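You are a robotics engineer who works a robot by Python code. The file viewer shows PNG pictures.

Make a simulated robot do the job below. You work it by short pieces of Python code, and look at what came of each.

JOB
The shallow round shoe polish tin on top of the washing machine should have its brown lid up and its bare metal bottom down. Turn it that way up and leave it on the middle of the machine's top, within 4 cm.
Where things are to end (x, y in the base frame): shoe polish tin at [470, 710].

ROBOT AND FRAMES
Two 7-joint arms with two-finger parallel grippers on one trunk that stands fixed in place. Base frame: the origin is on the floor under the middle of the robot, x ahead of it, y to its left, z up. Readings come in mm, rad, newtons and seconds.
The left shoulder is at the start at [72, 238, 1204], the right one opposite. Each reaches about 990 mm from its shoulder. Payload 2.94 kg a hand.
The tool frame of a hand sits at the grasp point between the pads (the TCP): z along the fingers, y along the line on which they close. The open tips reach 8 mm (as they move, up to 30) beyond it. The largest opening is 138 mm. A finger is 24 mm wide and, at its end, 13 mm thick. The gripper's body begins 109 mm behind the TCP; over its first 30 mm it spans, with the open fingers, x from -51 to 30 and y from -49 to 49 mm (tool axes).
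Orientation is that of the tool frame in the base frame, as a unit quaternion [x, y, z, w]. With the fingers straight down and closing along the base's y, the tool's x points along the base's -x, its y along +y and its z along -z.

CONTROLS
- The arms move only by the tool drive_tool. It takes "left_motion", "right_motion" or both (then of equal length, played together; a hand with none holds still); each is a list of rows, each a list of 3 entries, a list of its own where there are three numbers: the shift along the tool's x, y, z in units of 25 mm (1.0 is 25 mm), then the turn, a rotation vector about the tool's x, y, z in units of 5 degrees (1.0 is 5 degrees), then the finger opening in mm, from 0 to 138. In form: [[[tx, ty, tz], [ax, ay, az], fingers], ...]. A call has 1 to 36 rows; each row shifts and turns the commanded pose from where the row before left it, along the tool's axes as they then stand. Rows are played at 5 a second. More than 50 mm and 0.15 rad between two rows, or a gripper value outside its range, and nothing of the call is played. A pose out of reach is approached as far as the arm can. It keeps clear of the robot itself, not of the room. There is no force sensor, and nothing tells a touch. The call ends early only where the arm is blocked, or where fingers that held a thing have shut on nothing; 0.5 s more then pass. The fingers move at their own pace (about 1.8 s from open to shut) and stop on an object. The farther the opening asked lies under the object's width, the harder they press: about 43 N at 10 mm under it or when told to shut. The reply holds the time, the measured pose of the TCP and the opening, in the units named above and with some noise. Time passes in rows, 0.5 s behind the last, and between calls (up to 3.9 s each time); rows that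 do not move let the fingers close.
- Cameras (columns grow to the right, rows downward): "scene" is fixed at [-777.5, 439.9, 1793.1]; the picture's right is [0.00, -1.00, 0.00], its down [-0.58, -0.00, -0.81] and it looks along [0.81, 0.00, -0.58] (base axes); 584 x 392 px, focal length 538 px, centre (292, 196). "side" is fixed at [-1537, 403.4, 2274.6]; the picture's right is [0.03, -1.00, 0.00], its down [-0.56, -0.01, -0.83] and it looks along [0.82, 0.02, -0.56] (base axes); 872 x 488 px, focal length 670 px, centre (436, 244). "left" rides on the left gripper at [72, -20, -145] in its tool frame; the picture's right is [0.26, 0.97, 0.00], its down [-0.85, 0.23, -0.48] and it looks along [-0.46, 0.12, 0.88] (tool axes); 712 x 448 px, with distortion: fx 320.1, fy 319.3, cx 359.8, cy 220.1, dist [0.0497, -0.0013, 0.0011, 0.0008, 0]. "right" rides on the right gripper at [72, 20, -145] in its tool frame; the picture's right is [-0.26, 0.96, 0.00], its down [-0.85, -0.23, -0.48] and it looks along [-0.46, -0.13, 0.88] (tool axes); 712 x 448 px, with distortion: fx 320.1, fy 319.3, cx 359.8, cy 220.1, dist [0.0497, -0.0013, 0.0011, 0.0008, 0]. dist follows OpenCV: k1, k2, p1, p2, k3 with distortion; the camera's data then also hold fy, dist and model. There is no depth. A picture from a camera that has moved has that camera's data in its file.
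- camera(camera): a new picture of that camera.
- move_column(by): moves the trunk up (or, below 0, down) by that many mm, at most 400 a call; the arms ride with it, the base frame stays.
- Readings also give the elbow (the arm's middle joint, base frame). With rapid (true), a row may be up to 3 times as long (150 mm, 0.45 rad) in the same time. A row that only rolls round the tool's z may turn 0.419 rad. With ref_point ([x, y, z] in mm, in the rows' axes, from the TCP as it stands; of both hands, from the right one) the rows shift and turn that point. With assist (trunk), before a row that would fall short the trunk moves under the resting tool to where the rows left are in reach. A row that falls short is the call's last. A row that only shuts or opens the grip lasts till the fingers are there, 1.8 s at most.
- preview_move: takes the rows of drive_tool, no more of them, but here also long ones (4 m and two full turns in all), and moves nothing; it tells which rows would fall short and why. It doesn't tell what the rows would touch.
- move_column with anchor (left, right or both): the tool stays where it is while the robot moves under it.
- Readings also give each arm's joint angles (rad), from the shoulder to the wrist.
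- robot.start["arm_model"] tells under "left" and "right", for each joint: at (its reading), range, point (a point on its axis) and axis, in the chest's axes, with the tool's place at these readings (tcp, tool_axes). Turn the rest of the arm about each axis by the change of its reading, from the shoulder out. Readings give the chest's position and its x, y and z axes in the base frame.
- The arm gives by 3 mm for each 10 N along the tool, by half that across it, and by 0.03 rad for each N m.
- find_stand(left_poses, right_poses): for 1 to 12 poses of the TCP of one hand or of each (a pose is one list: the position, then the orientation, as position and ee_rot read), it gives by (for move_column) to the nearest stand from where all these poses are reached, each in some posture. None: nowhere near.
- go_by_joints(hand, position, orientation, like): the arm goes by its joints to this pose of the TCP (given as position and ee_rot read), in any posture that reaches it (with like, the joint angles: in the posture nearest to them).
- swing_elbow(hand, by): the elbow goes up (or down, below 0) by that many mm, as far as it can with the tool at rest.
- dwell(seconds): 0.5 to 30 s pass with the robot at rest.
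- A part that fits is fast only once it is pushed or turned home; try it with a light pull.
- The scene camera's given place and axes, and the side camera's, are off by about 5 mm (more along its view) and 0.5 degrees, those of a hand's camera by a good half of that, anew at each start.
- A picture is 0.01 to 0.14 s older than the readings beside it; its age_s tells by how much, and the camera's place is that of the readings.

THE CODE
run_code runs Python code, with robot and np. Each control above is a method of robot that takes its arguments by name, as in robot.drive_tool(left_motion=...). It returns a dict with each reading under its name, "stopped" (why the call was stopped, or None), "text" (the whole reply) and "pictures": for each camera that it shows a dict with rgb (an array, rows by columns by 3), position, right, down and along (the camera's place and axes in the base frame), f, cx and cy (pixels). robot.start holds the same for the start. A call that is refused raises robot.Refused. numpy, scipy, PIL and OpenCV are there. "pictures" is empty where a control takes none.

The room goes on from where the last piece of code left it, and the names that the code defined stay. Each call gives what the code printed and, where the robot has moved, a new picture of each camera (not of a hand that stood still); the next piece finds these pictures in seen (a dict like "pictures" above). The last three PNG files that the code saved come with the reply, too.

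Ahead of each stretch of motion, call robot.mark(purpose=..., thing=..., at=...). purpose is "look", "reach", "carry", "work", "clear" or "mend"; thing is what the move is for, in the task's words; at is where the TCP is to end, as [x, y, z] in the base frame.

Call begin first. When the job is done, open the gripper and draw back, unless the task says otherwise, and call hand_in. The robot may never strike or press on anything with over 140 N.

Request:
begin()

```text
The code runs in /workdir/runs/start0.
time_s: 0.0
left_position: [75.5, 561.1, 1197.5]
left_ee_rot: [0.0, 1.0, 0.0, 0.0]
left_opening: 138.0
left_joint angles: [2.265, 0.675, 1.072, 2.262, 0.717, 1.522, 0.471]
left_elbow: [344.3, 326.2, 1446.2]
right_position: [509.4, 14.7, 1141.7]
right_ee_rot: [0.0, 1.0, 0.001, -0.002]
right_opening: 137.8
right_joint angles: [1.981, 0.719, -1.34, 1.449, -1.175, 1.681, -1.967]
right_elbow: [410.8, -315.3, 1348.4]
trunk travel left (down, up): [-344.0, 390.0]
chest position: [32.0, 0.2, 1173.1]
chest axes: [[0.996, -0.0004, -0.0891], [0.0004, 1.0, -0.0002], [0.0891, 0.0002, 0.996]]
at 0 s; pictures: scene, right, left, side
```

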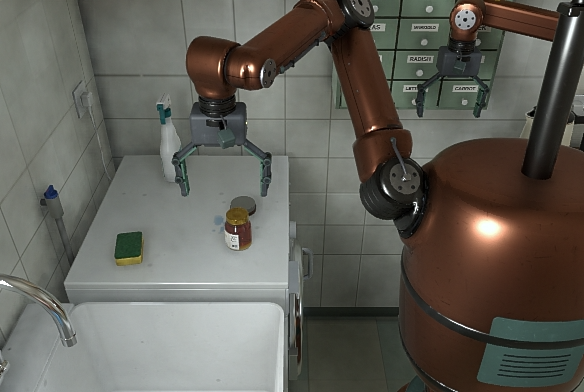

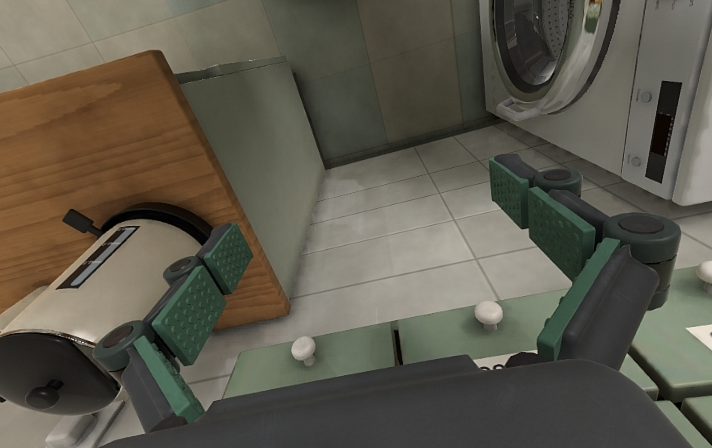

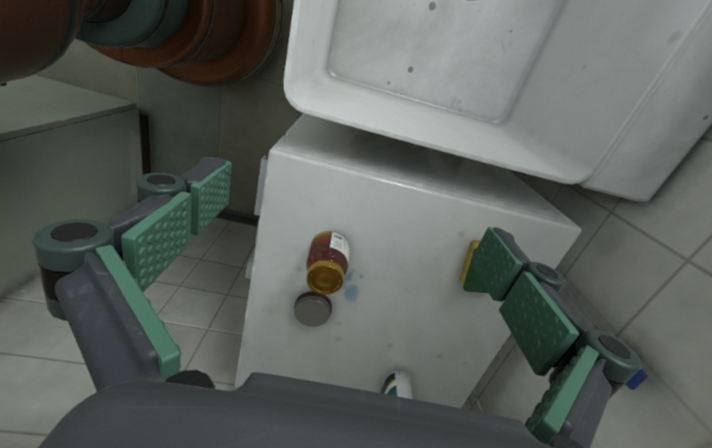

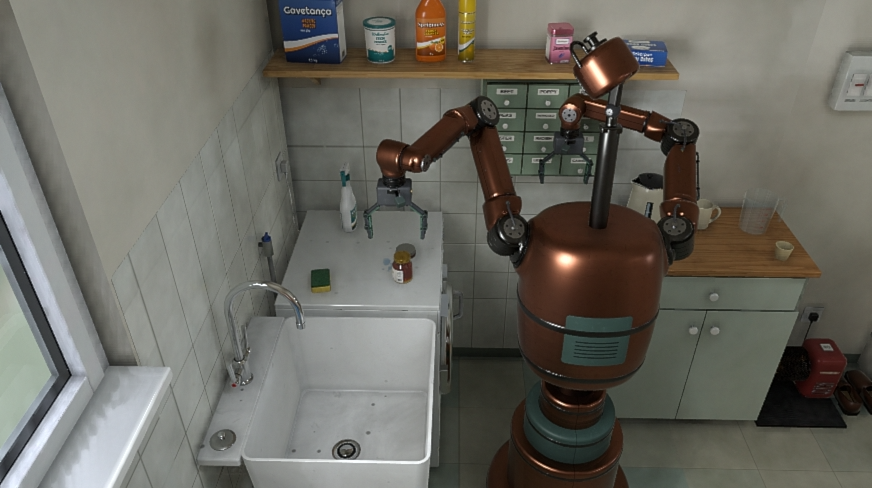

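```python
from PIL import Image
import json
S=robot.start
print(S.keys())
print(S['text'])
P=S['pictures']
for k,p in P.items():
    print(k,{a:b for a,b in p.items() if a!='rgb'})
print(json.dumps(S['arm_model'],default=lambda o:np.array(o).tolist()))
def crop(p,box,sc,name):
    im=Image.fromarray(p['rgb']).crop(box)
    im=im.resize((im.width*sc,im.height*sc),Image.BICUBIC); im.save(name)
crop(P['scene'],(200,180,280,260),10,'a.png')
crop(P['left'],(270,220,390,340),7,'b.png')
crop(P['side'],(370,230,440,300),10,'c.png')
```

```text
dict_keys(['stopped', 'text', 'time_s', 'left_position', 'left_ee_rot', 'left_opening', 'left_joint angles', 'left_elbow', 'right_position', 'right_ee_rot', 'right_opening', 'right_joint angles', 'right_elbow', 'trunk travel left (down, up)', 'chest position', 'chest axes', 'pictures', 'arm_model'])
time_s: 0.0
left_position: [75.5, 561.1, 1197.5]
left_ee_rot: [0.0, 1.0, 0.0, 0.0]
left_opening: 138.0
left_joint angles: [2.265, 0.675, 1.072, 2.262, 0.717, 1.522, 0.471]
left_elbow: [344.3, 326.2, 1446.2]
right_position: [509.4, 14.7, 1141.7]
right_ee_rot: [0.0, 1.0, 0.001, -0.002]
right_opening: 137.8
right_joint angles: [1.981, 0.719, -1.34, 1.449, -1.175, 1.681, -1.967]
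right_elbow: [410.8, -315.3, 1348.4]
trunk travel left (down, up): [-344.0, 390.0]
chest position: [32.0, 0.2, 1173.1]
chest axes: [[0.996, -0.0004, -0.0891], [0.0004, 1.0, -0.0002], [0.0891, 0.0002, 0.996]]
scene {'position': array([-777.5,  439.9, 1793.1]), 'right': array([ 0.0011, -1.    ,  0.    ]), 'down': array([-5.837e-01, -6.000e-04, -8.119e-01]), 'along': array([ 0.8119,  0.0009, -0.5837]), 'f': 538.5, 'cx': 292.0, 'cy': 196.0, 'age_s': 0.102}
right {'position': array([ 438.5,   34.9, 1286.9]), 'right': array([2.617e-01, 9.651e-01, 3.000e-04]), 'down': array([ 0.8501, -0.2306,  0.4734]), 'along': array([ 0.457 , -0.1236, -0.8808]), 'f': 320.1, 'cx': 359.8, 'cy': 220.1, 'fy': 319.3, 'dist': array([ 0.0497, -0.0013,  0.0011,  0.0008,  0.    ]), 'model': 'radial', 'age_s': 0.118}
left {'position': array([   3.6,  540.7, 1342.2]), 'right': array([-2.618e-01,  9.651e-01, -5.000e-04]), 'down': array([0.8487, 0.2305, 0.476 ]), 'along': array([ 0.4595,  0.1242, -0.8794]), 'f': 320.1, 'cx': 359.8, 'cy': 220.1, 'fy': 319.3, 'dist': array([ 0.0497, -0.0013,  0.0011,  0.0008,  0.    ]), 'model': 'radial', 'age_s': 0.126}
side {'position': array([-1537. ,   403.4,  2274.6]), 'right': array([ 0.0262, -0.9997,  0.    ]), 'down': array([-0.5646, -0.0148, -0.8253]), 'along': array([ 0.825 ,  0.0216, -0.5648]), 'f': 670.4, 'cx': 436.0, 'cy': 244.0, 'age_s': 0.124}
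{"left": {"at": [2.26509, 0.67562, 1.07198, 2.26247, 0.71663, 1.52245, 0.47054], "range": [[-1.15192, 2.96706], [-0.40143, 2.56563], [-2.56563, 2.56563], [0.03491, 2.51327], [-2.86234, 2.86234], [-2.00713, 2.00713], [-3.00197, 3.00197]], "point": [[19.6, 174.7, 0.2], [36.4, 238.0, 34.4], [116.7, 257.6, 110.5], [286.5, 326.5, 300.5], [195.1, 395.7, 311.0], [17.3, 560.5, 283.8], [22.2, 560.5, 229.0]], "axis": [[0.0001, -0.9553, -0.2957], [-0.6401, -0.2273, 0.7339], [-0.7147, -0.1744, -0.6773], [-0.4272, -0.658, 0.6202], [0.8824, -0.453, 0.1273], [-0.4516, -0.8913, -0.0409], [-0.0891, -0.0005, 0.996]], "slides": [false, false, false, false, false, false, false], "tcp": [40.2, 560.6, 27.8], "tool_axes": [[-0.996, 0.0001, -0.0891], [0.0001, 1.0, 0.0005], [0.0891, 0.0005, -0.996]]}, "right": {"at": [1.9813, 0.71908, -1.34076, 1.44845, -1.17548, 1.68093, -1.96664], "range": [[-1.15192, 2.96706], [-0.40143, 2.56563], [-2.56563, 2.56563], [0.03491, 2.51327], [-2.86234, 2.86234], [-2.00713, 2.00713], [-3.00197, 3.00197]], "point": [[19.6, -175.2, 0.1], [39.7, -240.1, 29.3], [133.7, -271.7, 81.9], [361.8, -315.0, 207.6], [428.3, -226.1, 238.0], [455.6, 14.6, 266.7], [460.5, 14.7, 211.9]], "axis": [[-0.0001, -0.9554, 0.2953], [0.3994, -0.2708, -0.8759], [0.8375, -0.281, 0.4687], [-0.4739, 0.0537, 0.8789], [0.3723, 0.9167, 0.1448], [-0.919, 0.386, -0.0809], [0.0883, 0.0015, -0.9961]], "slides": [false, false, false, false, false, false, false], "tcp": [478.3, 15.0, 10.7], "tool_axes": [[-0.9961, 0.0004, -0.0883], [0.0003, 1.0, 0.0015], [0.0883, 0.0015, -0.9961]]}}
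at 0 s; pictures: a.png, b.png, c.png
```

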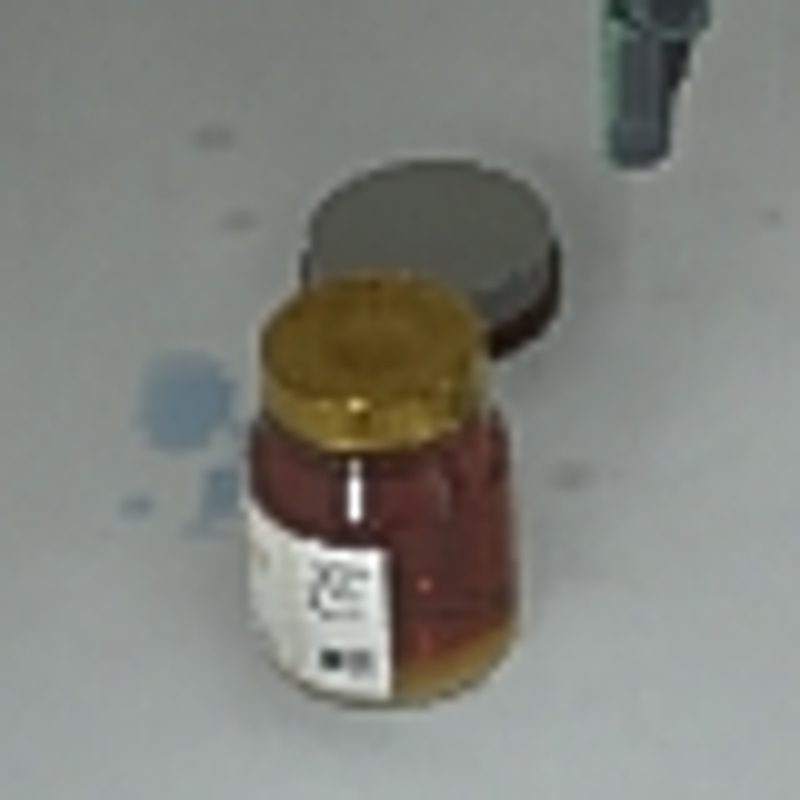

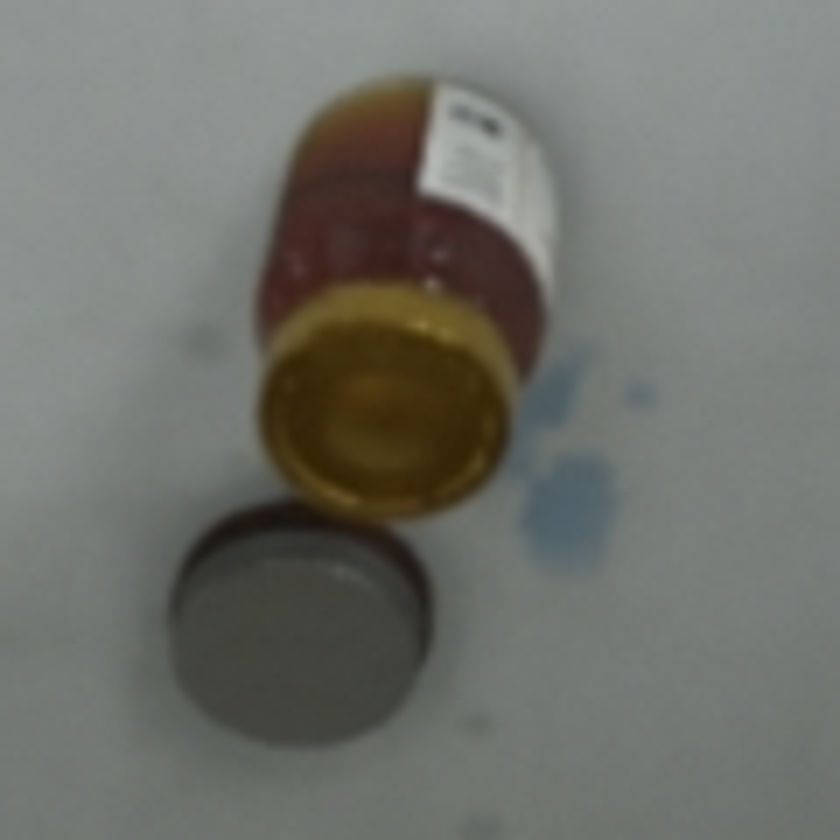

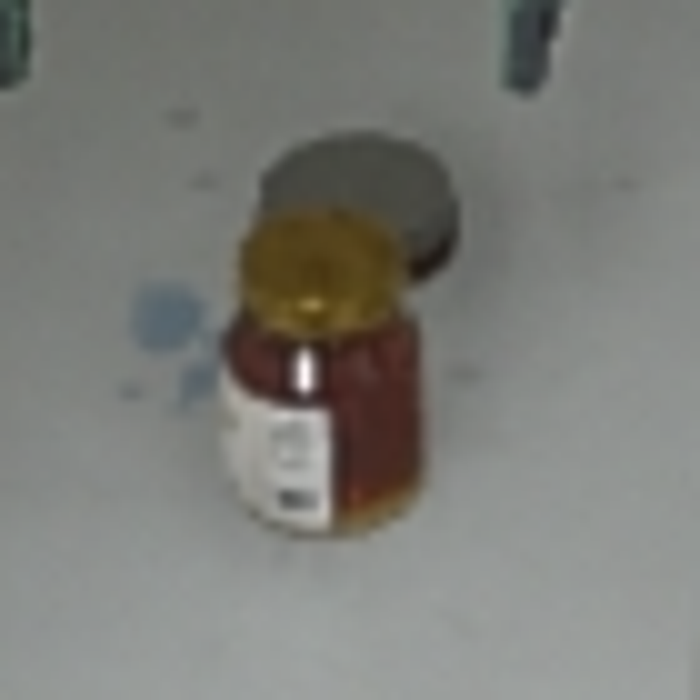

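```python
import cv2
from scipy.spatial.transform import Rotation as Rot, Slerp
from scipy.optimize import least_squares
np.set_printoptions(precision=3,suppress=True,linewidth=150)
def Kof(p): return np.array([[p['f'],0,p['cx']],[0,p.get('fy',p['f']),p['cy']],[0,0,1.]])
def ray(p,uv):
    d=np.array(p.get('dist',np.zeros(5)),float)
    n=cv2.undistortPoints(np.array([[uv]],float),Kof(p),d)[0,0]
    v=n[0]*p['right']+n[1]*p['down']+p['along']
    return np.array(p['position'],float),v/np.linalg.norm(v)
def proj(p,X):
    X=np.atleast_2d(X)-p['position']
    C=np.stack([X@p['right'],X@p['down'],X@p['along']],1)
    uv,_=cv2.projectPoints(C,np.zeros(3),np.zeros(3),Kof(p),np.array(p.get('dist',np.zeros(5)),float))
    return uv[:,0]
def tri(obs):
    A=np.zeros((3,3));b=np.zeros(3)
    rs=[ray(p,uv) for p,uv in obs]
    for o,v in rs:
        M=np.eye(3)-np.outer(v,v);A+=M;b+=M@o
    X=np.linalg.solve(A,b)
    return X,[round(np.linalg.norm(np.cross(X-o,v)),1) for o,v in rs]
def onz(p,uv,z):
    o,v=ray(p,uv);return o+v*(z-o[2])/v[2]
sc,le,si=P['scene'],P['left'],P['side']
A=lambda x,y:(200+x/10,180+y/10)
B=lambda x,y:(270+x/7,220+y/7)
C=lambda x,y:(370+x/10,230+y/10)
print('tin top',tri([(sc,A(430,228)),(le,B(297,648)),(si,C(359,185))]))
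print('jar top',tri([(sc,A(371,338)),(le,B(383,420)),(si,C(318,255))]))
print('stain',tri([(sc,A(188,403)),(le,B(570,512)),(si,C(168,318))]))
print('stain2',tri([(sc,A(137,505)),(le,B(640,395)),(si,C(131,390))]))
print('spot',tri([(sc,A(570,476)),(le,B(203,341)),(si,C(465,373))]))
print('spot',tri([(sc,A(238,220)),(le,B(476,722)),(si,C(204,181))]))
print('spot',tri([(sc,A(212,137)),(le,B(482,828)),(si,C(181,117))]))
crop(sc,(40,80,330,320),4,'a.png')
crop(si,(260,140,480,330),5,'b.png')
crop(le,(220,100,620,420),3,'c.png')
```

```text
tin top (array([457.406, 572.005, 885.632]), [np.float64(9.4), np.float64(2.6), np.float64(7.2)])
jar top (array([323.154, 574.185, 949.325]), [np.float64(8.9), np.float64(3.3), np.float64(5.6)])
stain (array([423.669, 639.722, 848.806]), [np.float64(9.6), np.float64(2.8), np.float64(6.9)])
stain2 (array([378.191, 648.528, 849.182]), [np.float64(9.9), np.float64(3.2), np.float64(6.7)])
spot (array([388.593, 529.44 , 851.684]), [np.float64(9.9), np.float64(3.7), np.float64(6.3)])
spot (array([503.643, 632.747, 854.361]), [np.float64(10.3), np.float64(3.9), np.float64(6.6)])
spot (array([545.309, 644.783, 854.8  ]), [np.float64(10.4), np.float64(4.1), np.float64(6.5)])
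at 0 s; pictures: a.png, b.png, c.png
```

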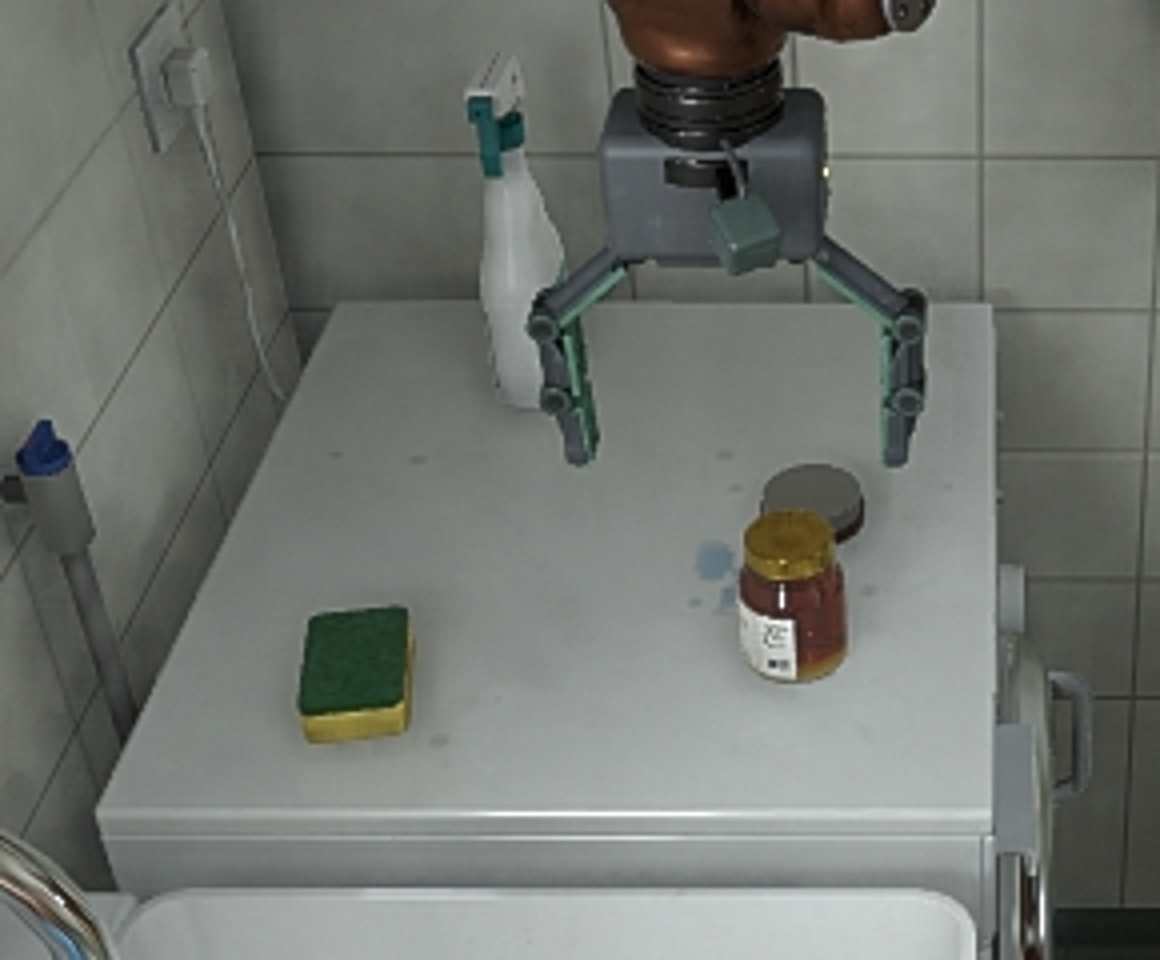

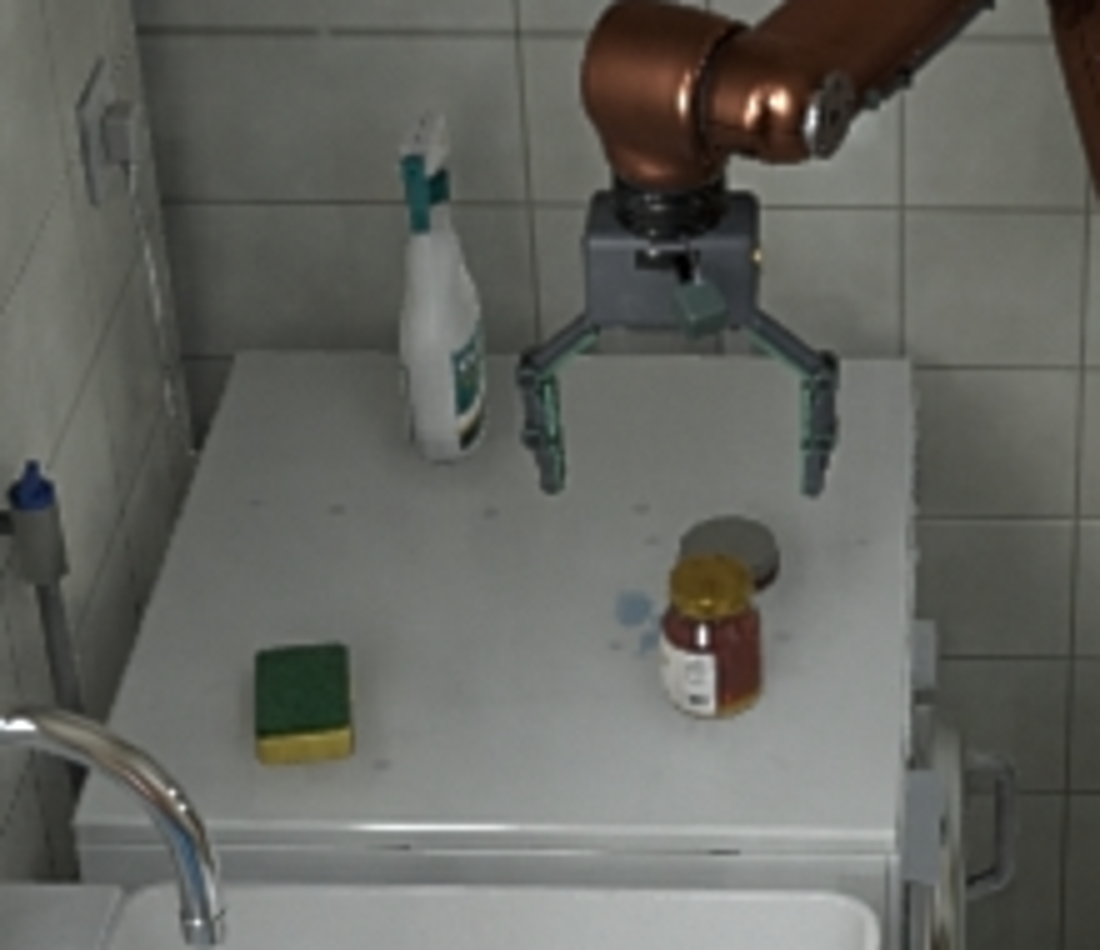

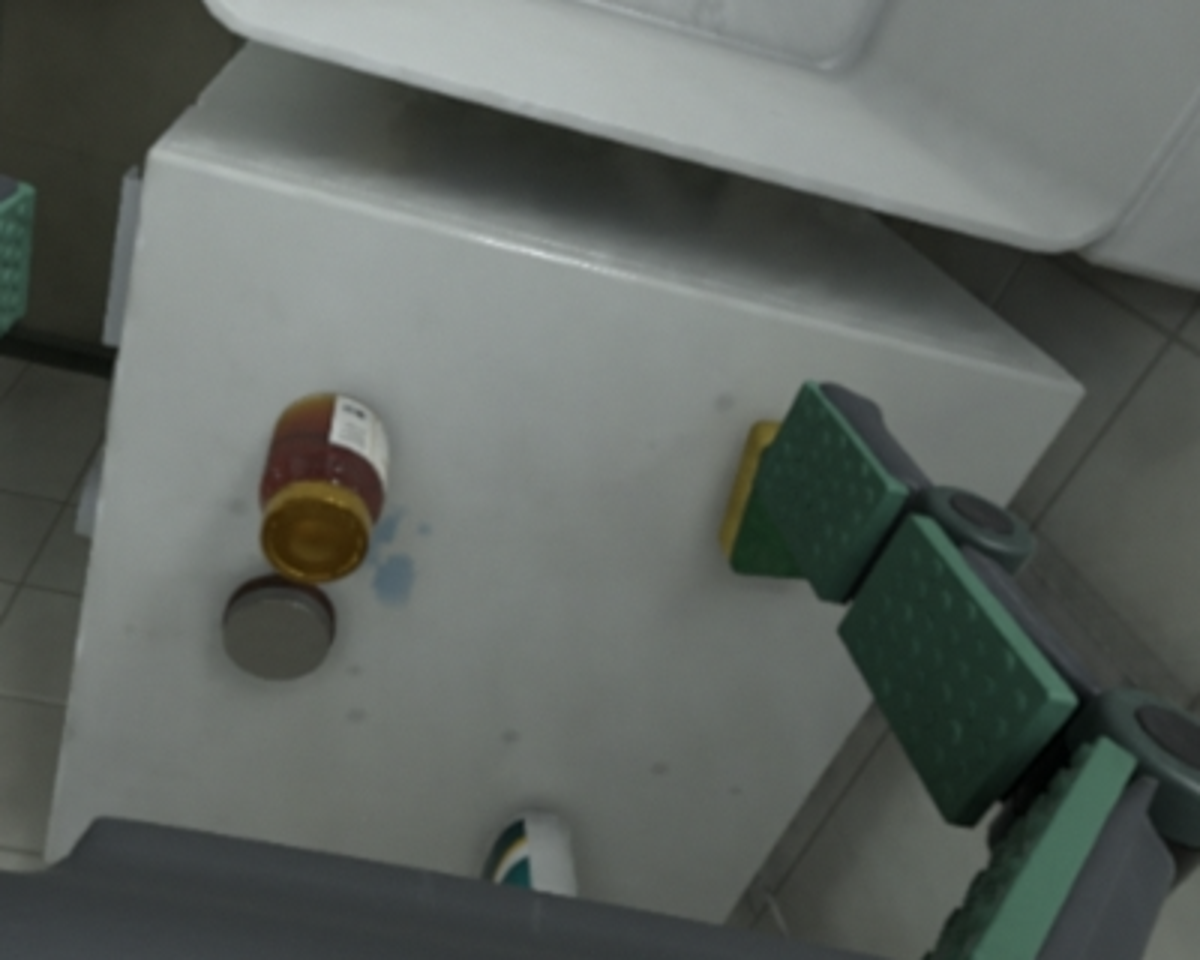

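```python
A=lambda x,y:(40+x/4,80+y/4)
C=lambda x,y:(260+x/5,140+y/5)
B=lambda x,y:(220+x/3,100+y/3)
for n,o in dict(near_front=[(sc,A(990,815)),(le,B(150,155)),(si,C(896,830))],near_back=[(sc,A(97,812)),(le,B(1084,390)),(si,C(76,822))],
   s1=[(sc,A(418,459)),(le,B(659,768)),(si,C(336,510))],s2=[(sc,A(439,740)),(le,B(725,401)),(si,C(381,764))],s3=[(sc,A(335,454)),(le,B(735,790)),(si,C(256,503))]).items():
    print(n,tri(o),[onz(p,uv,850)[:2] for p,uv in o])
print('far front',onz(sc,A(992,304),850),onz(si,C(910,358),850))
print('far back',onz(sc,A(338,301),850),onz(si,C(237,350),850))
print('bottle near edge',onz(sc,A(530,408),850),onz(si,C(442,461),850),onz(le,B(538,812),850))
def pose_R(heading,elev,camup=True):
    h=np.radians(heading);e=np.radians(elev)
    z=np.array([np.cos(h)*np.cos(e),np.sin(h)*np.cos(e),-np.sin(e)])
    x=np.array([np.cos(h)*np.sin(e),np.sin(h)*np.sin(e),np.cos(e)])
    if not camup:x=-x
    return np.stack([x,np.cross(z,x),z],1)
tin=np.array([460,572,862.])
for hd in (65,75,85,95,105):
    for el in (25,32,40):
        R=pose_R(hd,el);p=tin-R[:,2]*20+[0,0,6]
        r=robot.find_stand(right_poses=[list(p)+list(Rot.from_matrix(R).as_quat())])
        print(hd,el,r['text'][:200].replace('\n',' | '))
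```

```text
near_front (array([180.26 , 444.041, 844.604]), [np.float64(9.9), np.float64(2.4), np.float64(7.6)]) [array([166.62 , 451.964]), array([180.003, 443.136]), array([180.428, 437.751])]
near_back (array([178.499, 992.884, 844.497]), [np.float64(10.3), np.float64(2.7), np.float64(8.0)]) [array([168.584, 998.919]), array([178.676, 986.09 ]), array([174.439, 983.023])]
s1 (array([548.386, 877.076, 847.347]), [np.float64(10.5), np.float64(3.4), np.float64(7.2)]) [array([540.266, 885.357]), array([547.779, 872.748]), array([546.511, 869.25 ])]
s2 (array([239.504, 795.775, 848.179]), [np.float64(9.3), np.float64(2.8), np.float64(6.7)]) [array([232.913, 803.276]), array([239.786, 792.233]), array([241.258, 789.474])]
s3 (array([552.24 , 939.143, 849.665]), [np.float64(11.6), np.float64(3.8), np.float64(8.0)]) [array([546.683, 949.47 ]), array([554.352, 935.987]), array([554.323, 931.39 ])]
far front [763.574 454.987 850.   ] [776.717 439.681 850.   ]
far back [ 767.776 1003.301  850.   ] [774.772 986.701 850.   ]
bottle near edge [608.556 813.438 850.   ] [615.702 798.179 850.   ] [619.003 801.793 850.   ]
65 25 by: -200.0
65 32 by: -200.0
65 40 by: -200.0
75 25 by: -200.0
75 32 by: -200.0
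75 40 by: -200.0
85 25 by: -200.0
85 32 by: -200.0
85 40 by: -200.0
95 25 by: -200.0
95 32 by: -200.0
95 40 by: -200.0
105 25 by: -200.0
105 32 by: -200.0
105 40 by: None
at 0 s; pictures: scene, side
```

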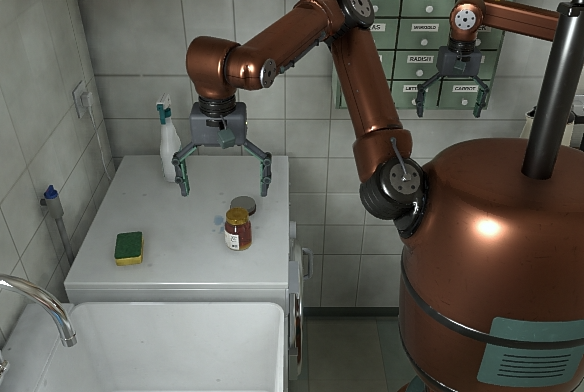

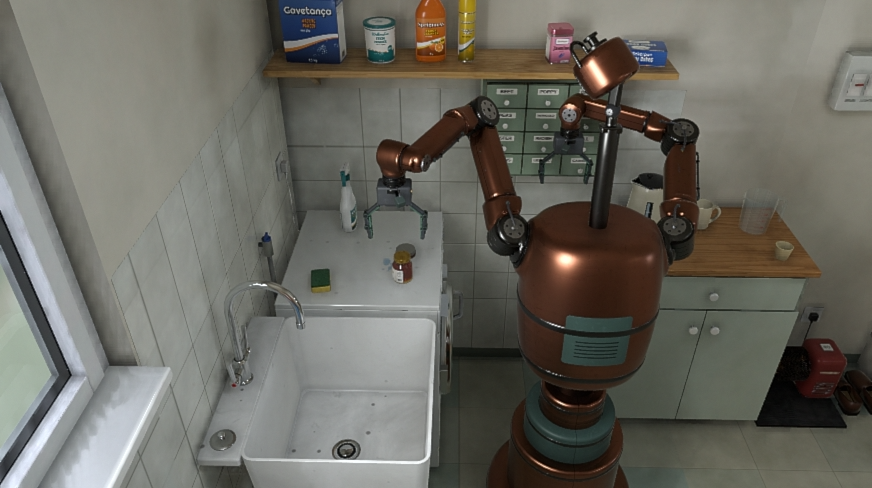

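```python
AM=S['arm_model']
def fk(hand,q,st=S,pts=False):
    m=AM[hand];R=np.eye(3);t=np.zeros(3);ps=[]
    for i in range(7):
        a=np.array(m['axis'][i]);p=np.array(m['point'][i])
        ps.append(R@p+t)
        Ri=Rot.from_rotvec(a/np.linalg.norm(a)*(q[i]-m['at'][i])).as_matrix()
        t=t+R@(p-Ri@p);R=R@Ri
    Cx=np.array(st['chest axes']).T;c=np.array(st['chest position'])
    T=Cx@(R@np.array(m['tcp'])+t)+c;RT=Cx@R@np.array(m['tool_axes']).T
    if pts:return T,RT,np.array([Cx@p+c for p in ps])
    return T,RT
print(fk('left',S['left_joint angles'],pts=True));print(fk('right',S['right_joint angles'],pts=True))
def getpose(st,h): return np.array(st[h+'_position'],float),Rot.from_quat(st[h+'_ee_rot']).as_matrix()
def rows_from(poses,p0,R0):
    rows=[]
    for p,R,g in poses:
        rows.append([list(map(float,R0.T@(p-p0)/25)),list(map(float,np.degrees(Rot.from_matrix(R0.T@R).as_rotvec())/5)),float(g)])
        p0,R0=p,R
    return rows
pl,Rl=getpose(S,'left');pr,Rr=getpose(S,'right')
R=pose_R(85,30);p=tin-R[:,2]*20+[0,0,6]
print(robot.preview_move(right_motion=rows_from([(p-R[:,2]*120,R,100),(p,R,100)],pr,Rr))['text'])
def tiltR(yaw,tilt):
    # closing axis (tool y) has heading 90+yaw; tilt about tool y
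    return Rot.from_euler('z',yaw,degrees=True).as_matrix()@np.diag([-1.,1,-1])@Rot.from_euler('y',tilt,degrees=True).as_matrix()
goal=np.array([470,710,862.])
for yaw in (-110,-90,-70,-50,-30,0,30,60,90,120):
  for s in (1,-1):
    Ra,Rb=tiltR(yaw,45*s),tiltR(yaw,-45*s)
    W=[(tin+[0,0,20]-Ra[:,2]*100,Ra,100),(tin+[0,0,20],Ra,100),(tin+[0,0,70],Ra,100),(goal+[0,0,70],Rb,100),(goal+[0,0,25],Rb,100),(goal+[0,0,25],Ra,100),(goal+[0,0,50],Ra,100),(goal+[0,0,20],Rb,100)]
    print(yaw,s,Ra[:,2],robot.preview_move(left_motion=rows_from(W,pl,Rl))['text'][:400])
```

```text
(array([  74.827,  561.055, 1197.351]), array([[-1.   ,  0.001, -0.001],
       [ 0.001,  1.   ,  0.001],
       [ 0.001,  0.001, -1.   ]]), array([[  51.609,  174.892, 1171.518],
       [  71.416,  238.193, 1204.07 ],
       [ 158.208,  257.711, 1272.694],
       [ 344.356,  326.434, 1446.773],
       [ 254.349,  395.733, 1465.445],
       [  75.025,  560.745, 1454.367],
       [  74.981,  560.79 , 1399.35 ]]))
(array([ 508.977,   15.201, 1141.209]), array([[-1.   , -0.   , -0.001],
       [-0.   ,  1.   ,  0.002],
       [ 0.001,  0.002, -1.   ]]), array([[  51.46 , -175.008, 1171.488],
       [  74.058, -239.912, 1198.788],
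       [ 172.369, -271.539, 1242.779],
       [ 410.761, -314.904, 1347.611],
       [ 479.673, -225.98 , 1371.975],
       [ 509.329,   14.724, 1398.207],
       [ 509.294,   14.84 , 1343.19 ]]))
every row is in reach
-110 1 [ 0.242  0.664 -0.707] left hand would fall short: row 1, 4, 5, 6, 8 (row 1: joint 3 at its end (1 is at the shoulder); short by 39.0 mm and 0.175 rad; no clear posture reaches the last pose from here; it does with the tool turned by [0.489, -0.175, 0.0] rad about the base axes; with assist the robot looks for a place from which the rows are in reach)
-110 -1 [-0.242 -0.664 -0.707] left hand would fall short: row 1, 6, 7, 8 (row 1: joint 3, 6 at its end (1 is at the shoulder); short by 20.0 mm and 0.087 rad; another posture of the arm reaches the last pose; with assist the robot looks for a place from which the rows are in reach)
-90 1 [-0.     0.707 -0.707] left hand would fall short: row 1, 2, 3, 4, 5, 6, 8 (row 1: joint 3 at its end (1 is at the shoulder); short by 59.0 mm and 0.209 rad; no clear posture reaches the last pose from here; it does with the tool turned by [0.524, 0.0, 0.0] rad about the base axes; with assist the robot looks for a place from which the rows are in reach)
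-90 -1 [ 0.    -0.707 -0.707] left hand would fall short: row 6, 7 (row 6: the arm is stretched; short by 0.0 mm and 0.175 rad; another posture of the arm reaches the last pose; with assist the robot looks for a place from which the rows are in reach)
-70 1 [-0.242  0.664 -0.707] every row is in reach
-70 -1 [ 0.242 -0.664 -0.707] every row is in reach
-50 1 [-0.455  0.542 -0.707] every row is in reach
-50 -1 [ 0.455 -0.542 -0.707] every row is in reach
-30 1 [-0.612  0.354 -0.707] every row is in reach
-30 -1 [ 0.612 -0.354 -0.707] every row is in reach
0 1 [-0.707  0.    -0.707] left hand would fall short: row 6, 7 (row 6: joint 6 at its end (1 is at the shoulder); short by 2.0 mm and 0.087 rad; another posture of the arm reaches the last pose; with assist the robot looks for a place from which the rows are in reach)
0 -1 [ 0.707  0.    -0.707] left hand would fall short: row 4, 5, 8 (row 4: joint 6 at its end (1 is at the shoulder); short by 4.0 mm and 0.052 rad; the last pose is in reach with the trunk moved by -50.0 mm; with assist the robot looks for a place from which the rows are in reach)
30 1 [-0.612 -0.354 -0.707] left hand would fall short: row 1, 2, 6, 7, 8 (row 1: joint 3, 6 at its end (1 is at the shoulder); short by 35.0 mm and 0.07 rad; another posture of the arm reaches the last pose; with assist the robot looks for a place from which the rows are in reach)
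30 -1 [ 0.612  0.354 -0.707] left hand would fall short: row 1, 2, 3, 4, 5, 6, 8 (row 1: joint 1, 4 at its end (1 is at the shoulder); short by 261.0 mm and 0.611 rad; no clear posture reaches the last pose from here; it does with the tool turned by [0.419, -0.192, -0.262] rad about the base axes; with assist the robot looks for a place from which the rows are in reach)
60 1 [-0.354 -0.612 -0.707] left hand would fall short: row 1, 6, 7, 8 (row 1: joint 3, 6 at its end (1 is at the shoulder); short by 35.0 mm and 0.087 rad; another posture of the arm reaches the last pose; with assist the robot looks for a place from which the rows are in reach)
60 -1 [ 0.354  0.612 -0.707] left hand would fall short: row 1, 2, 3, 4, 5, 6, 8 (row 1: joint 1, 4 at its end (1 is at the shoulder); short by 307.0 mm and 0.925 rad; no clear posture reaches the last pose from here; it does with the tool turned by [0.454, -0.262, 0.0] rad about the base axes; with assist the robot looks for a place from which the rows are in reach)
90 1 [-0.    -0.707 -0.707] left hand would fall short: row 1, 2, 6, 7, 8 (row 1: joint 6, 7 at its end (1 is at the shoulder); short by 25.0 mm and 0.105 rad; another posture of the arm reaches the last pose; with assist the robot looks for a place from which the rows are in reach)
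90 -1 [ 0.     0.707 -0.707] left hand would fall short: row 1, 2, 3, 4, 5, 6, 8 (row 1: joint 1, 4 at its end (1 is at the shoulder); short by 343.0 mm and 1.292 rad; no clear posture reaches the last pose from here; it does with the tool turned by [0.524, 0.0, 0.0] rad about the base axes; with assist the robot looks for a place from which the rows are in reach)
120 1 [ 0.354 -0.612 -0.707] left hand would fall short: row 1, 2, 3, 4, 5, 6, 7, 8 (row 1: joint 6, 7 at its end (1 is at the shoulder); short by 35.0 mm and 0.175 rad; another posture of the arm reaches the last pose; with assist the robot looks for a place from which the rows are in reach)
120 -1 [-0.354  0.612 -0.707] left hand would fall short: row 1, 2, 3, 4, 5, 6, 7, 8 (row 1: joint 1, 4 at its end (1 is at the shoulder); short by 360.0 mm and 1.588 rad; another posture of the arm reaches the last pose; with assist the robot looks for a place from which the rows are in reach)
at 0 s; pictures: scene, side
```

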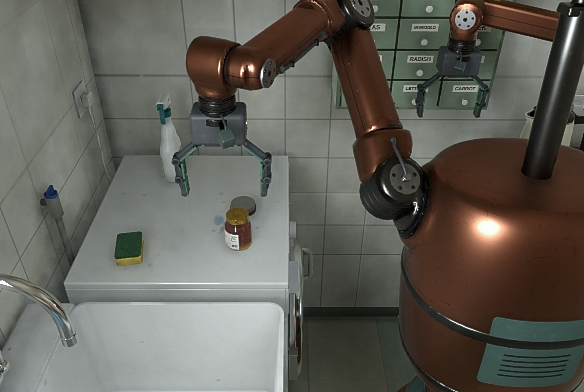

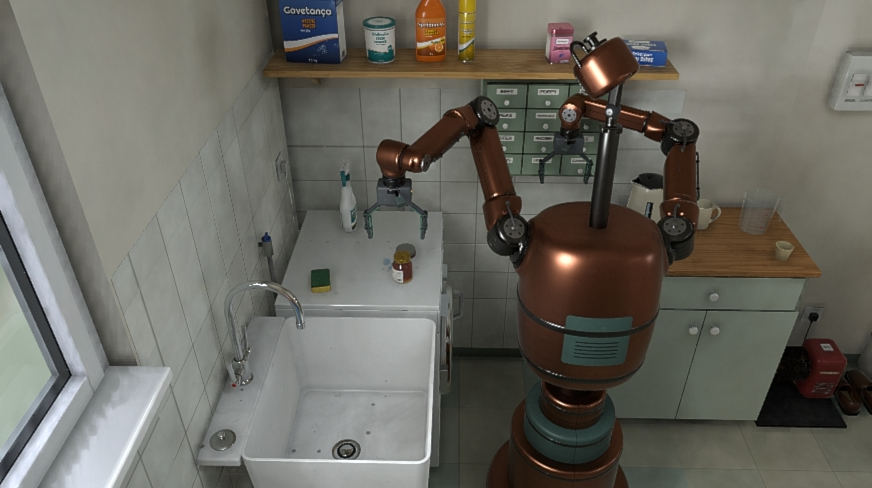

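```python
def avg(cam,n=6):
    ps=[robot.camera(camera=cam)['pictures'][cam] for _ in range(n)]
    p=dict(ps[0]);p['rgb']=np.clip(np.mean([q['rgb'].astype(float) for q in ps],0)+.5,0,255).astype(np.uint8)
    for k in('position','right','down','along'):p[k]=np.mean([q[k] for q in ps],0)
    return p
V0={c:avg(c) for c in('scene','side','left','right')}
for c in V0:print(c,V0[c]['position'],V0[c]['along'])
crop(V0['scene'],(320,0,584,160),4,'a.png')
crop(V0['side'],(470,60,800,300),4,'b.png')
crop(V0['left'],(285,280,345,340),14,'c.png')
```

```text
scene [-777.5  439.9 1793.1] [ 0.812  0.001 -0.584]
side [-1537.    403.4  2274.6] [ 0.825  0.022 -0.565]
left [   3.6  540.7 1342.2] [ 0.46   0.124 -0.879]
right [ 438.5   34.9 1286.9] [ 0.457 -0.124 -0.881]
at 0 s; pictures: a.png, b.png, c.png
```

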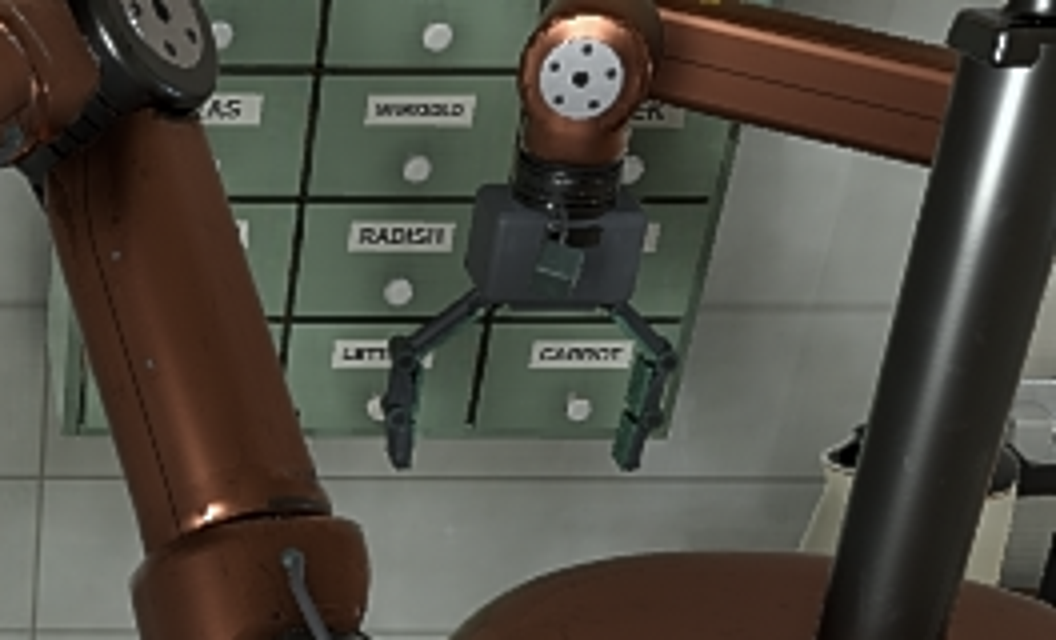

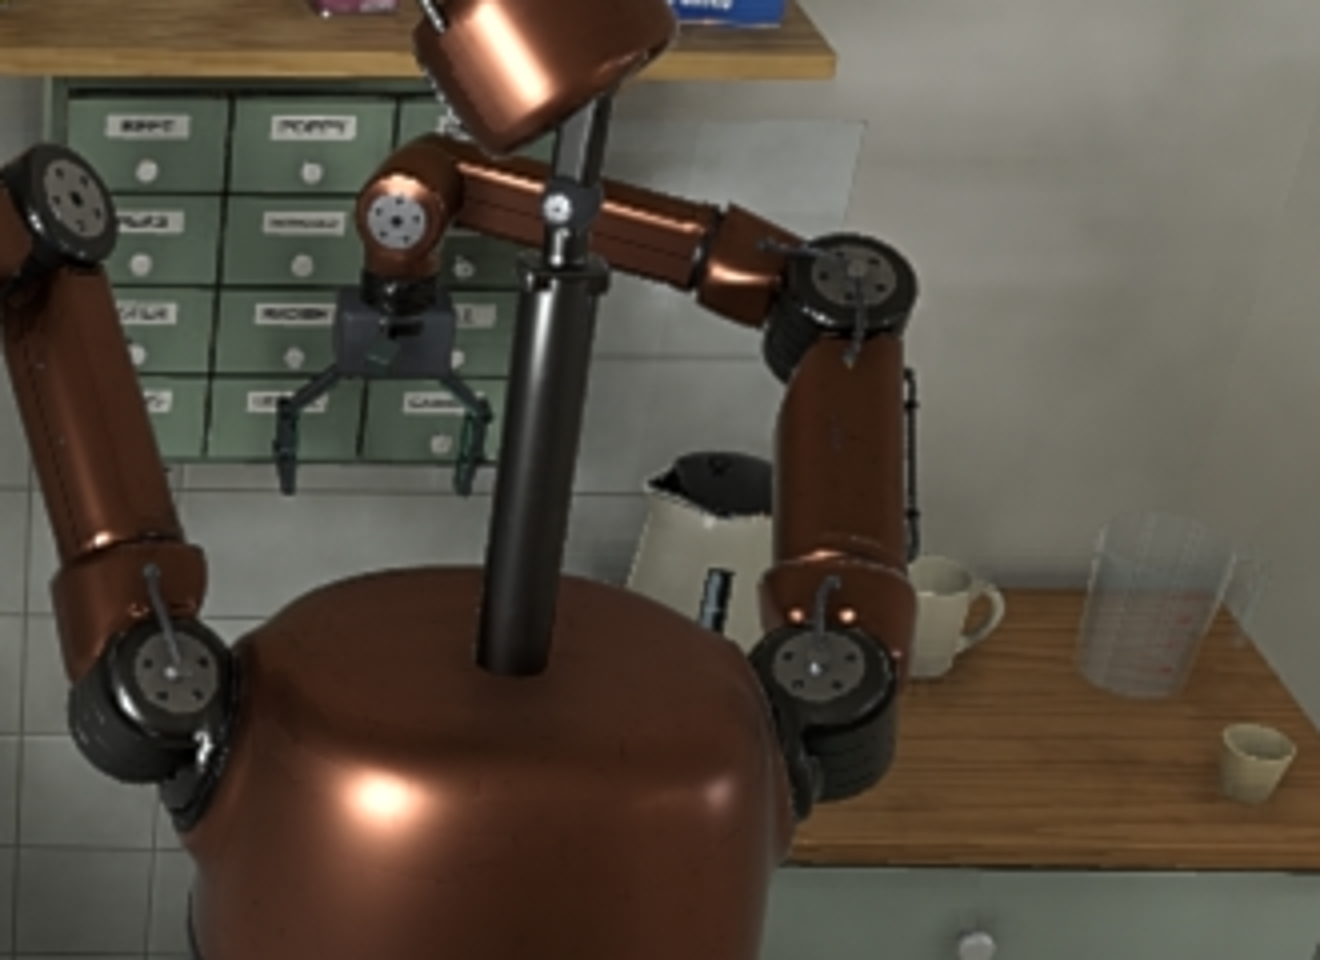

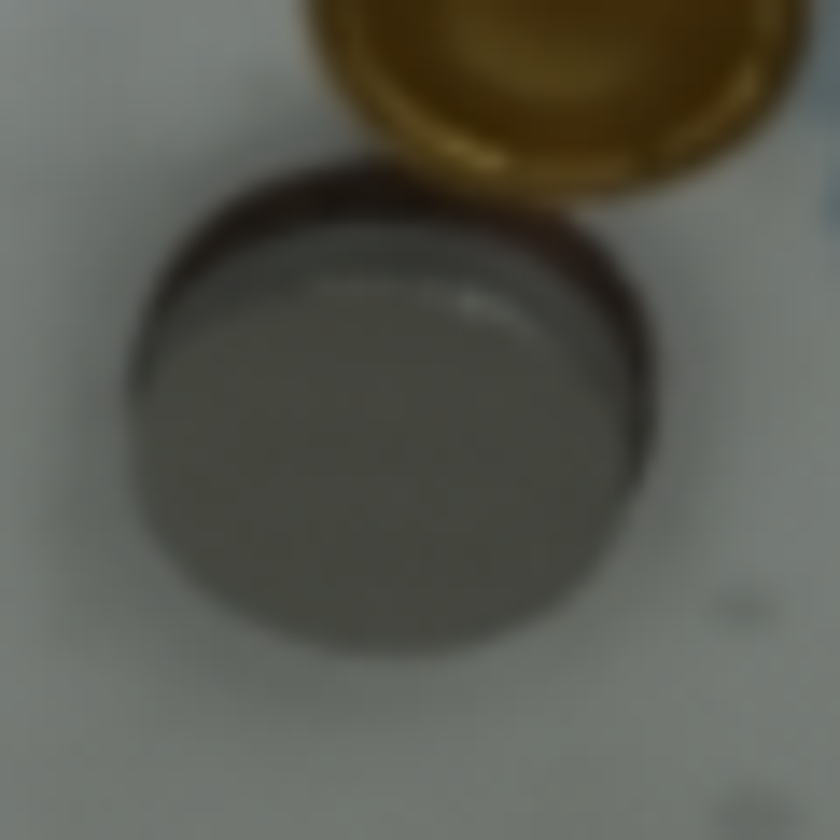

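```python
ri=V0['right'];sc=V0['scene'];le=V0['left'];si=V0['side']
A=lambda x,y:(320+x/4,y/4)
print('knob carrot',tri([(sc,A(579,409)),(ri,(303,348))]),'lettuce',tri([(sc,A(379,407)),(ri,(488,312))]))
def onx(p,uv,x):
    o,v=ray(p,uv);return o+v*(x-o[0])/v[0]
for x in (640,):print(onx(sc,A(62,435),x),onx(sc,A(668,437),x),onx(si,(470+50/4,60+75/4),x))
print('kettle top',tri([(si,(470+718/4,60+462/4)),(ri,(42,398))]))
B=lambda x,y:(285+x/14,280+y/14)
def circ(p,uvs,z):
    Q=np.array([onz(p,u,z)[:2] for u in uvs])
    r=least_squares(lambda c:np.linalg.norm(Q-c[:2],axis=1)-c[2],[*Q.mean(0),35]);return r.x,np.abs(r.fun).max()
top=[B(*u) for u in[(132,450),(150,535),(215,605),(300,645),(400,657),(500,635),(580,580),(622,500),(600,400),(480,300),(360,283),(230,310)]]
bot=[B(*u) for u in[(130,370),(160,280),(220,205),(300,165),(370,157),(580,225),(635,300),(655,390)]]
for z in(870,874,878):print(z,circ(le,top,z))
print(circ(le,bot,850))
def ik(hand,p,R,q0,st=S,w=0.5):
    lo,hi=np.array(AM[hand]['range']).T
    def f(q):
        T,RT=fk(hand,q,st)
        return np.r_[T-p,300*Rot.from_matrix(R.T@RT).as_rotvec(),w*(q-q0)]
    r=least_squares(f,np.clip(q0,lo+1e-3,hi-1e-3),bounds=(lo,hi));return r.x,np.linalg.norm(r.fun[:6])
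tin=np.array([462,570,862.])
for hd in(80,90):
  for e in (18,25):
    R=pose_R(hd,e);p=tin-R[:,2]*14+[0,0,6]
    q=np.array(S['right_joint angles']);sl=Slerp([0,1],Rot.from_matrix([Rr,R]))
    for s in np.linspace(0,1,12):q,err=ik('right',pr+(p-pr)*s,sl(s).as_matrix(),q)
    print(hd,e,q,err,fk('right',q,pts=True)[2][[3,5]].ravel())
    print(robot.preview_move(right_motion=rows_from([(p-R[:,2]*120,R,100),(p,R,100)],pr,Rr))['text'])
```

```text
knob carrot (array([ 619.718,  -53.612, 1118.037]), [np.float64(4.7), np.float64(4.7)]) lettuce (array([ 638.985,   85.153, 1105.081]), [np.float64(4.4), np.float64(4.4)])
[ 640.     315.152 1086.115] [ 640.    -124.892 1084.754] [ 640.     304.031 1460.203]
kettle top (array([ 640.502, -317.735, 1096.978]), [np.float64(3.2), np.float64(3.2)])
870 (array([479.343, 571.115,  35.233]), np.float64(0.8763505311478994))
874 (array([475.313, 570.858,  34.935]), np.float64(0.8689269775788944))
878 (array([471.283, 570.6  ,  34.636]), np.float64(0.8615034242619046))
(array([477.19 , 570.814,  37.671]), np.float64(1.4343223652536068))
80 18 [ 1.258 -0.401 -1.456  0.646 -0.405  0.043 -1.596] 0.044260703194205886 [ 312.86   -13.987 1008.742  417.196  316.147  951.763]
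every row is in reach
80 25 [ 1.421 -0.401 -1.479  0.546 -0.98   0.181 -0.852] 0.008217983990999546 [ 326.633   -0.655 1050.596  419.296  328.107  982.498]
every row is in reach
90 18 [ 1.425 -0.401 -1.718  0.611  0.424  0.246 -2.116] 0.053232810842411576 [ 325.296   -2.658 1044.72   461.955  312.22   951.768]
every row is in reach
90 25 [ 1.578 -0.401 -1.887  0.615  0.429  0.243 -1.855] 0.08784362321760097 [ 333.159    7.84  1081.261  461.922  324.314  982.55 ]
every row is in reach
at 0 s; pictures: scene, side
```

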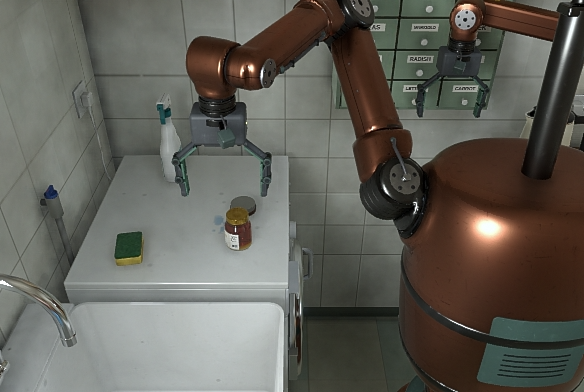

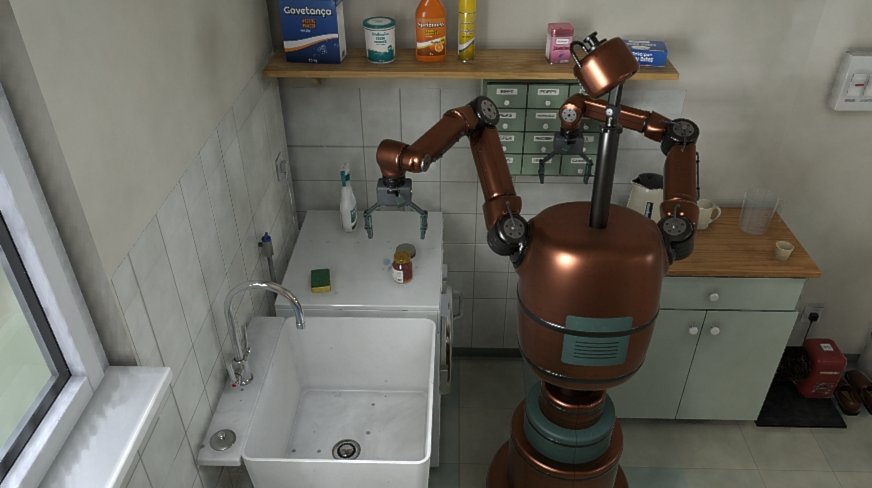

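```python
from scipy.interpolate import CubicSpline, PchipInterpolator
def ease(n,a=0.25,b=0.3):
    t=(np.arange(n)+.5)/n
    v=np.minimum(1,np.minimum(t/a if a else 1,(1-t)/b if b else 1))
    return np.cumsum(v)/v.sum()
def bez(ps,s):
    ps=[np.array(p,float) for p in ps]
    while len(ps)>1: ps=[a+(b-a)*s for a,b in zip(ps,ps[1:])]
    return ps[0]
def slerp(R0,R1,s): return R0@Rot.from_rotvec(Rot.from_matrix(R0.T@R1).as_rotvec()*s).as_matrix()
def rowstat(rows): return len(rows),round(max(np.linalg.norm(r[0]) for r in rows)*25,1),round(np.radians(max(np.linalg.norm(r[1]) for r in rows)*5),3)
Rz=lambda d:Rot.from_euler('z',d,degrees=True).as_matrix()
tin=np.array([475,571,862.])
for hd,e in((80,20),(85,20),(90,20)):
  Rg=pose_R(hd,e);pg=tin-Rg[:,2]*14+[0,0,6]
  for sg in(1,-1):
    Rh=pose_R(hd,12);ph=np.array([465,515,995.])
    W=[(pg-Rg[:,2]*100+[0,0,20],Rg,100),(pg,Rg,100),(pg+[0,0,60],Rg,100),(ph,Rh@Rz(sg*60),100),(ph,Rh@Rz(sg*120),100),(ph,Rh@Rz(sg*180),100)]
    print(hd,e,sg,robot.preview_move(right_motion=rows_from(W,pr,Rr))['text'])
  Rh=Rh@Rz(180);n=Rh@Rg.T@np.array([0,0,-1.]);c=ph+Rh@Rg.T@(tin-pg)
  x=Rh[:,1]*np.sign(-Rh[0,1]);RL=np.stack([x,np.cross(-n,x),-n],1)
  Rf=Rz(hd-90)@np.diag([-1.,1,-1])
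  WL=[(c+n*100,RL,100),(c+n*20,RL,100),(goal+[0,0,60],Rf,100),(goal+[0,0,20],Rf,100)]
  print(n,c,robot.preview_move(left_motion=rows_from(WL,pl,Rl))['text'])
# first stretch
Rg=pose_R(82,20);pg=tin-Rg[:,2]*14+[0,0,6]
ppre=pg-Rg[:,2]*95+[0,0,20]
W=[(bez([pr,[470,200,1090],ppre-Rg[:,2]*120+[0,0,30],ppre],s),slerp(Rr,Rg,s),138+(100-138)*min(1,s*1.5)) for s in ease(20)]
rows=rows_from(W,pr,Rr);print(rowstat(rows),ppre,robot.preview_move(right_motion=rows)['text'])
def hull(g):
    pts=[[x,y*(g/2+30),z] for x in(-18,18) for y in(-1,1) for z in(-70,30)]+[[x,y,z] for x in(-55,35) for y in(-55,55) for z in(-109,-190)]+[[100,y,-145] for y in(-45,45)]+[[x,y,-257] for x in(-50,50) for y in(-50,50)]
    return np.array(pts,float)
for p,R,g in W:
    H=hull(g)@R.T+p;print(p,H[:,0].max().round(),H[:,2].min().round(),p-257*R[:,2])
```

```text
80 20 1 every row is in reach
80 20 -1 every row is in reach
[0.092 0.522 0.848] [467.93  531.617 997.178] every row is in reach
85 20 1 every row is in reach
85 20 -1 right hand would fall short: row 6 (row 6: joint 7 at its end (1 is at the shoulder); short by 1.0 mm and 0.89 rad; another posture of the arm reaches the last pose; with assist the robot looks for a place from which the rows are in reach)
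[0.046 0.528 0.848] [466.471 531.809 997.178] every row is in reach
90 20 1 every row is in reach
90 20 -1 right hand would fall short: row 5, 6 (row 5: joint 7 at its end (1 is at the shoulder); short by 1.0 mm and 0.105 rad; another posture of the arm reaches the last pose; with assist the robot looks for a place from which the rows are in reach)
[-0.     0.53   0.848] [465.    531.874 997.178] every row is in reach
(20, np.float64(38.9), np.float64(0.138)) [460.745 469.57  925.28 ] every row is in reach
[ 508.587   18.53  1140.624] 566.0 1110.0 [ 511.185   16.18  1397.601]
[ 506.173   29.972 1137.327] 569.0 1104.0 [ 513.366   22.023 1394.103]
[ 502.237   48.883 1131.603] 573.0 1094.0 [ 516.688   31.315 1387.595]
[ 496.92    75.015 1123.139] 578.0 1081.0 [ 520.638   43.459 1377.089]
[ 490.444  108.005 1111.546] 585.0 1065.0 [ 524.412   57.762 1361.288]
[ 483.763  143.829 1097.833] 591.0 1046.0 [ 526.754   72.222 1340.883]
[ 477.676  178.742 1083.368] 594.0 1028.0 [ 527.029   85.534 1317.73 ]
[ 472.232  212.706 1068.276] 593.0 1011.0 [ 525.169   98.071 1292.119]
[ 467.485  245.684 1052.687] 590.0 995.0 [ 521.157  110.206 1264.38 ]
[ 463.485  277.639 1036.725] 584.0 980.0 [ 515.03   122.299 1234.871]
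[ 460.284  308.534 1020.52 ] 575.0 965.0 [ 506.88   134.692 1203.978]
[ 457.934  338.332 1004.197] 563.0 952.0 [ 496.853  147.7   1172.107]
[456.486 366.997 987.885] 549.0 939.0 [ 485.147  161.607 1139.683]
[455.991 394.49  971.71 ] 542.0 927.0 [ 472.01   176.657 1107.14 ]
[456.42  418.631 957.112] 539.0 917.0 [ 458.959  191.628 1077.58 ]
[457.426 437.608 945.402] 540.0 909.0 [ 447.747  204.802 1053.83 ]
[458.632 451.874 936.477] 541.0 904.0 [ 438.799  215.656 1035.757]
[459.727 461.796 930.215] 543.0 901.0 [ 432.332  223.745 1023.112]
[460.478 467.64  926.507] 544.0 899.0 [ 428.435  228.734 1015.646]
[460.745 469.57  925.28 ] 545.0 898.0 [ 427.135  230.42  1013.179]
at 0 s; pictures: scene, side
```

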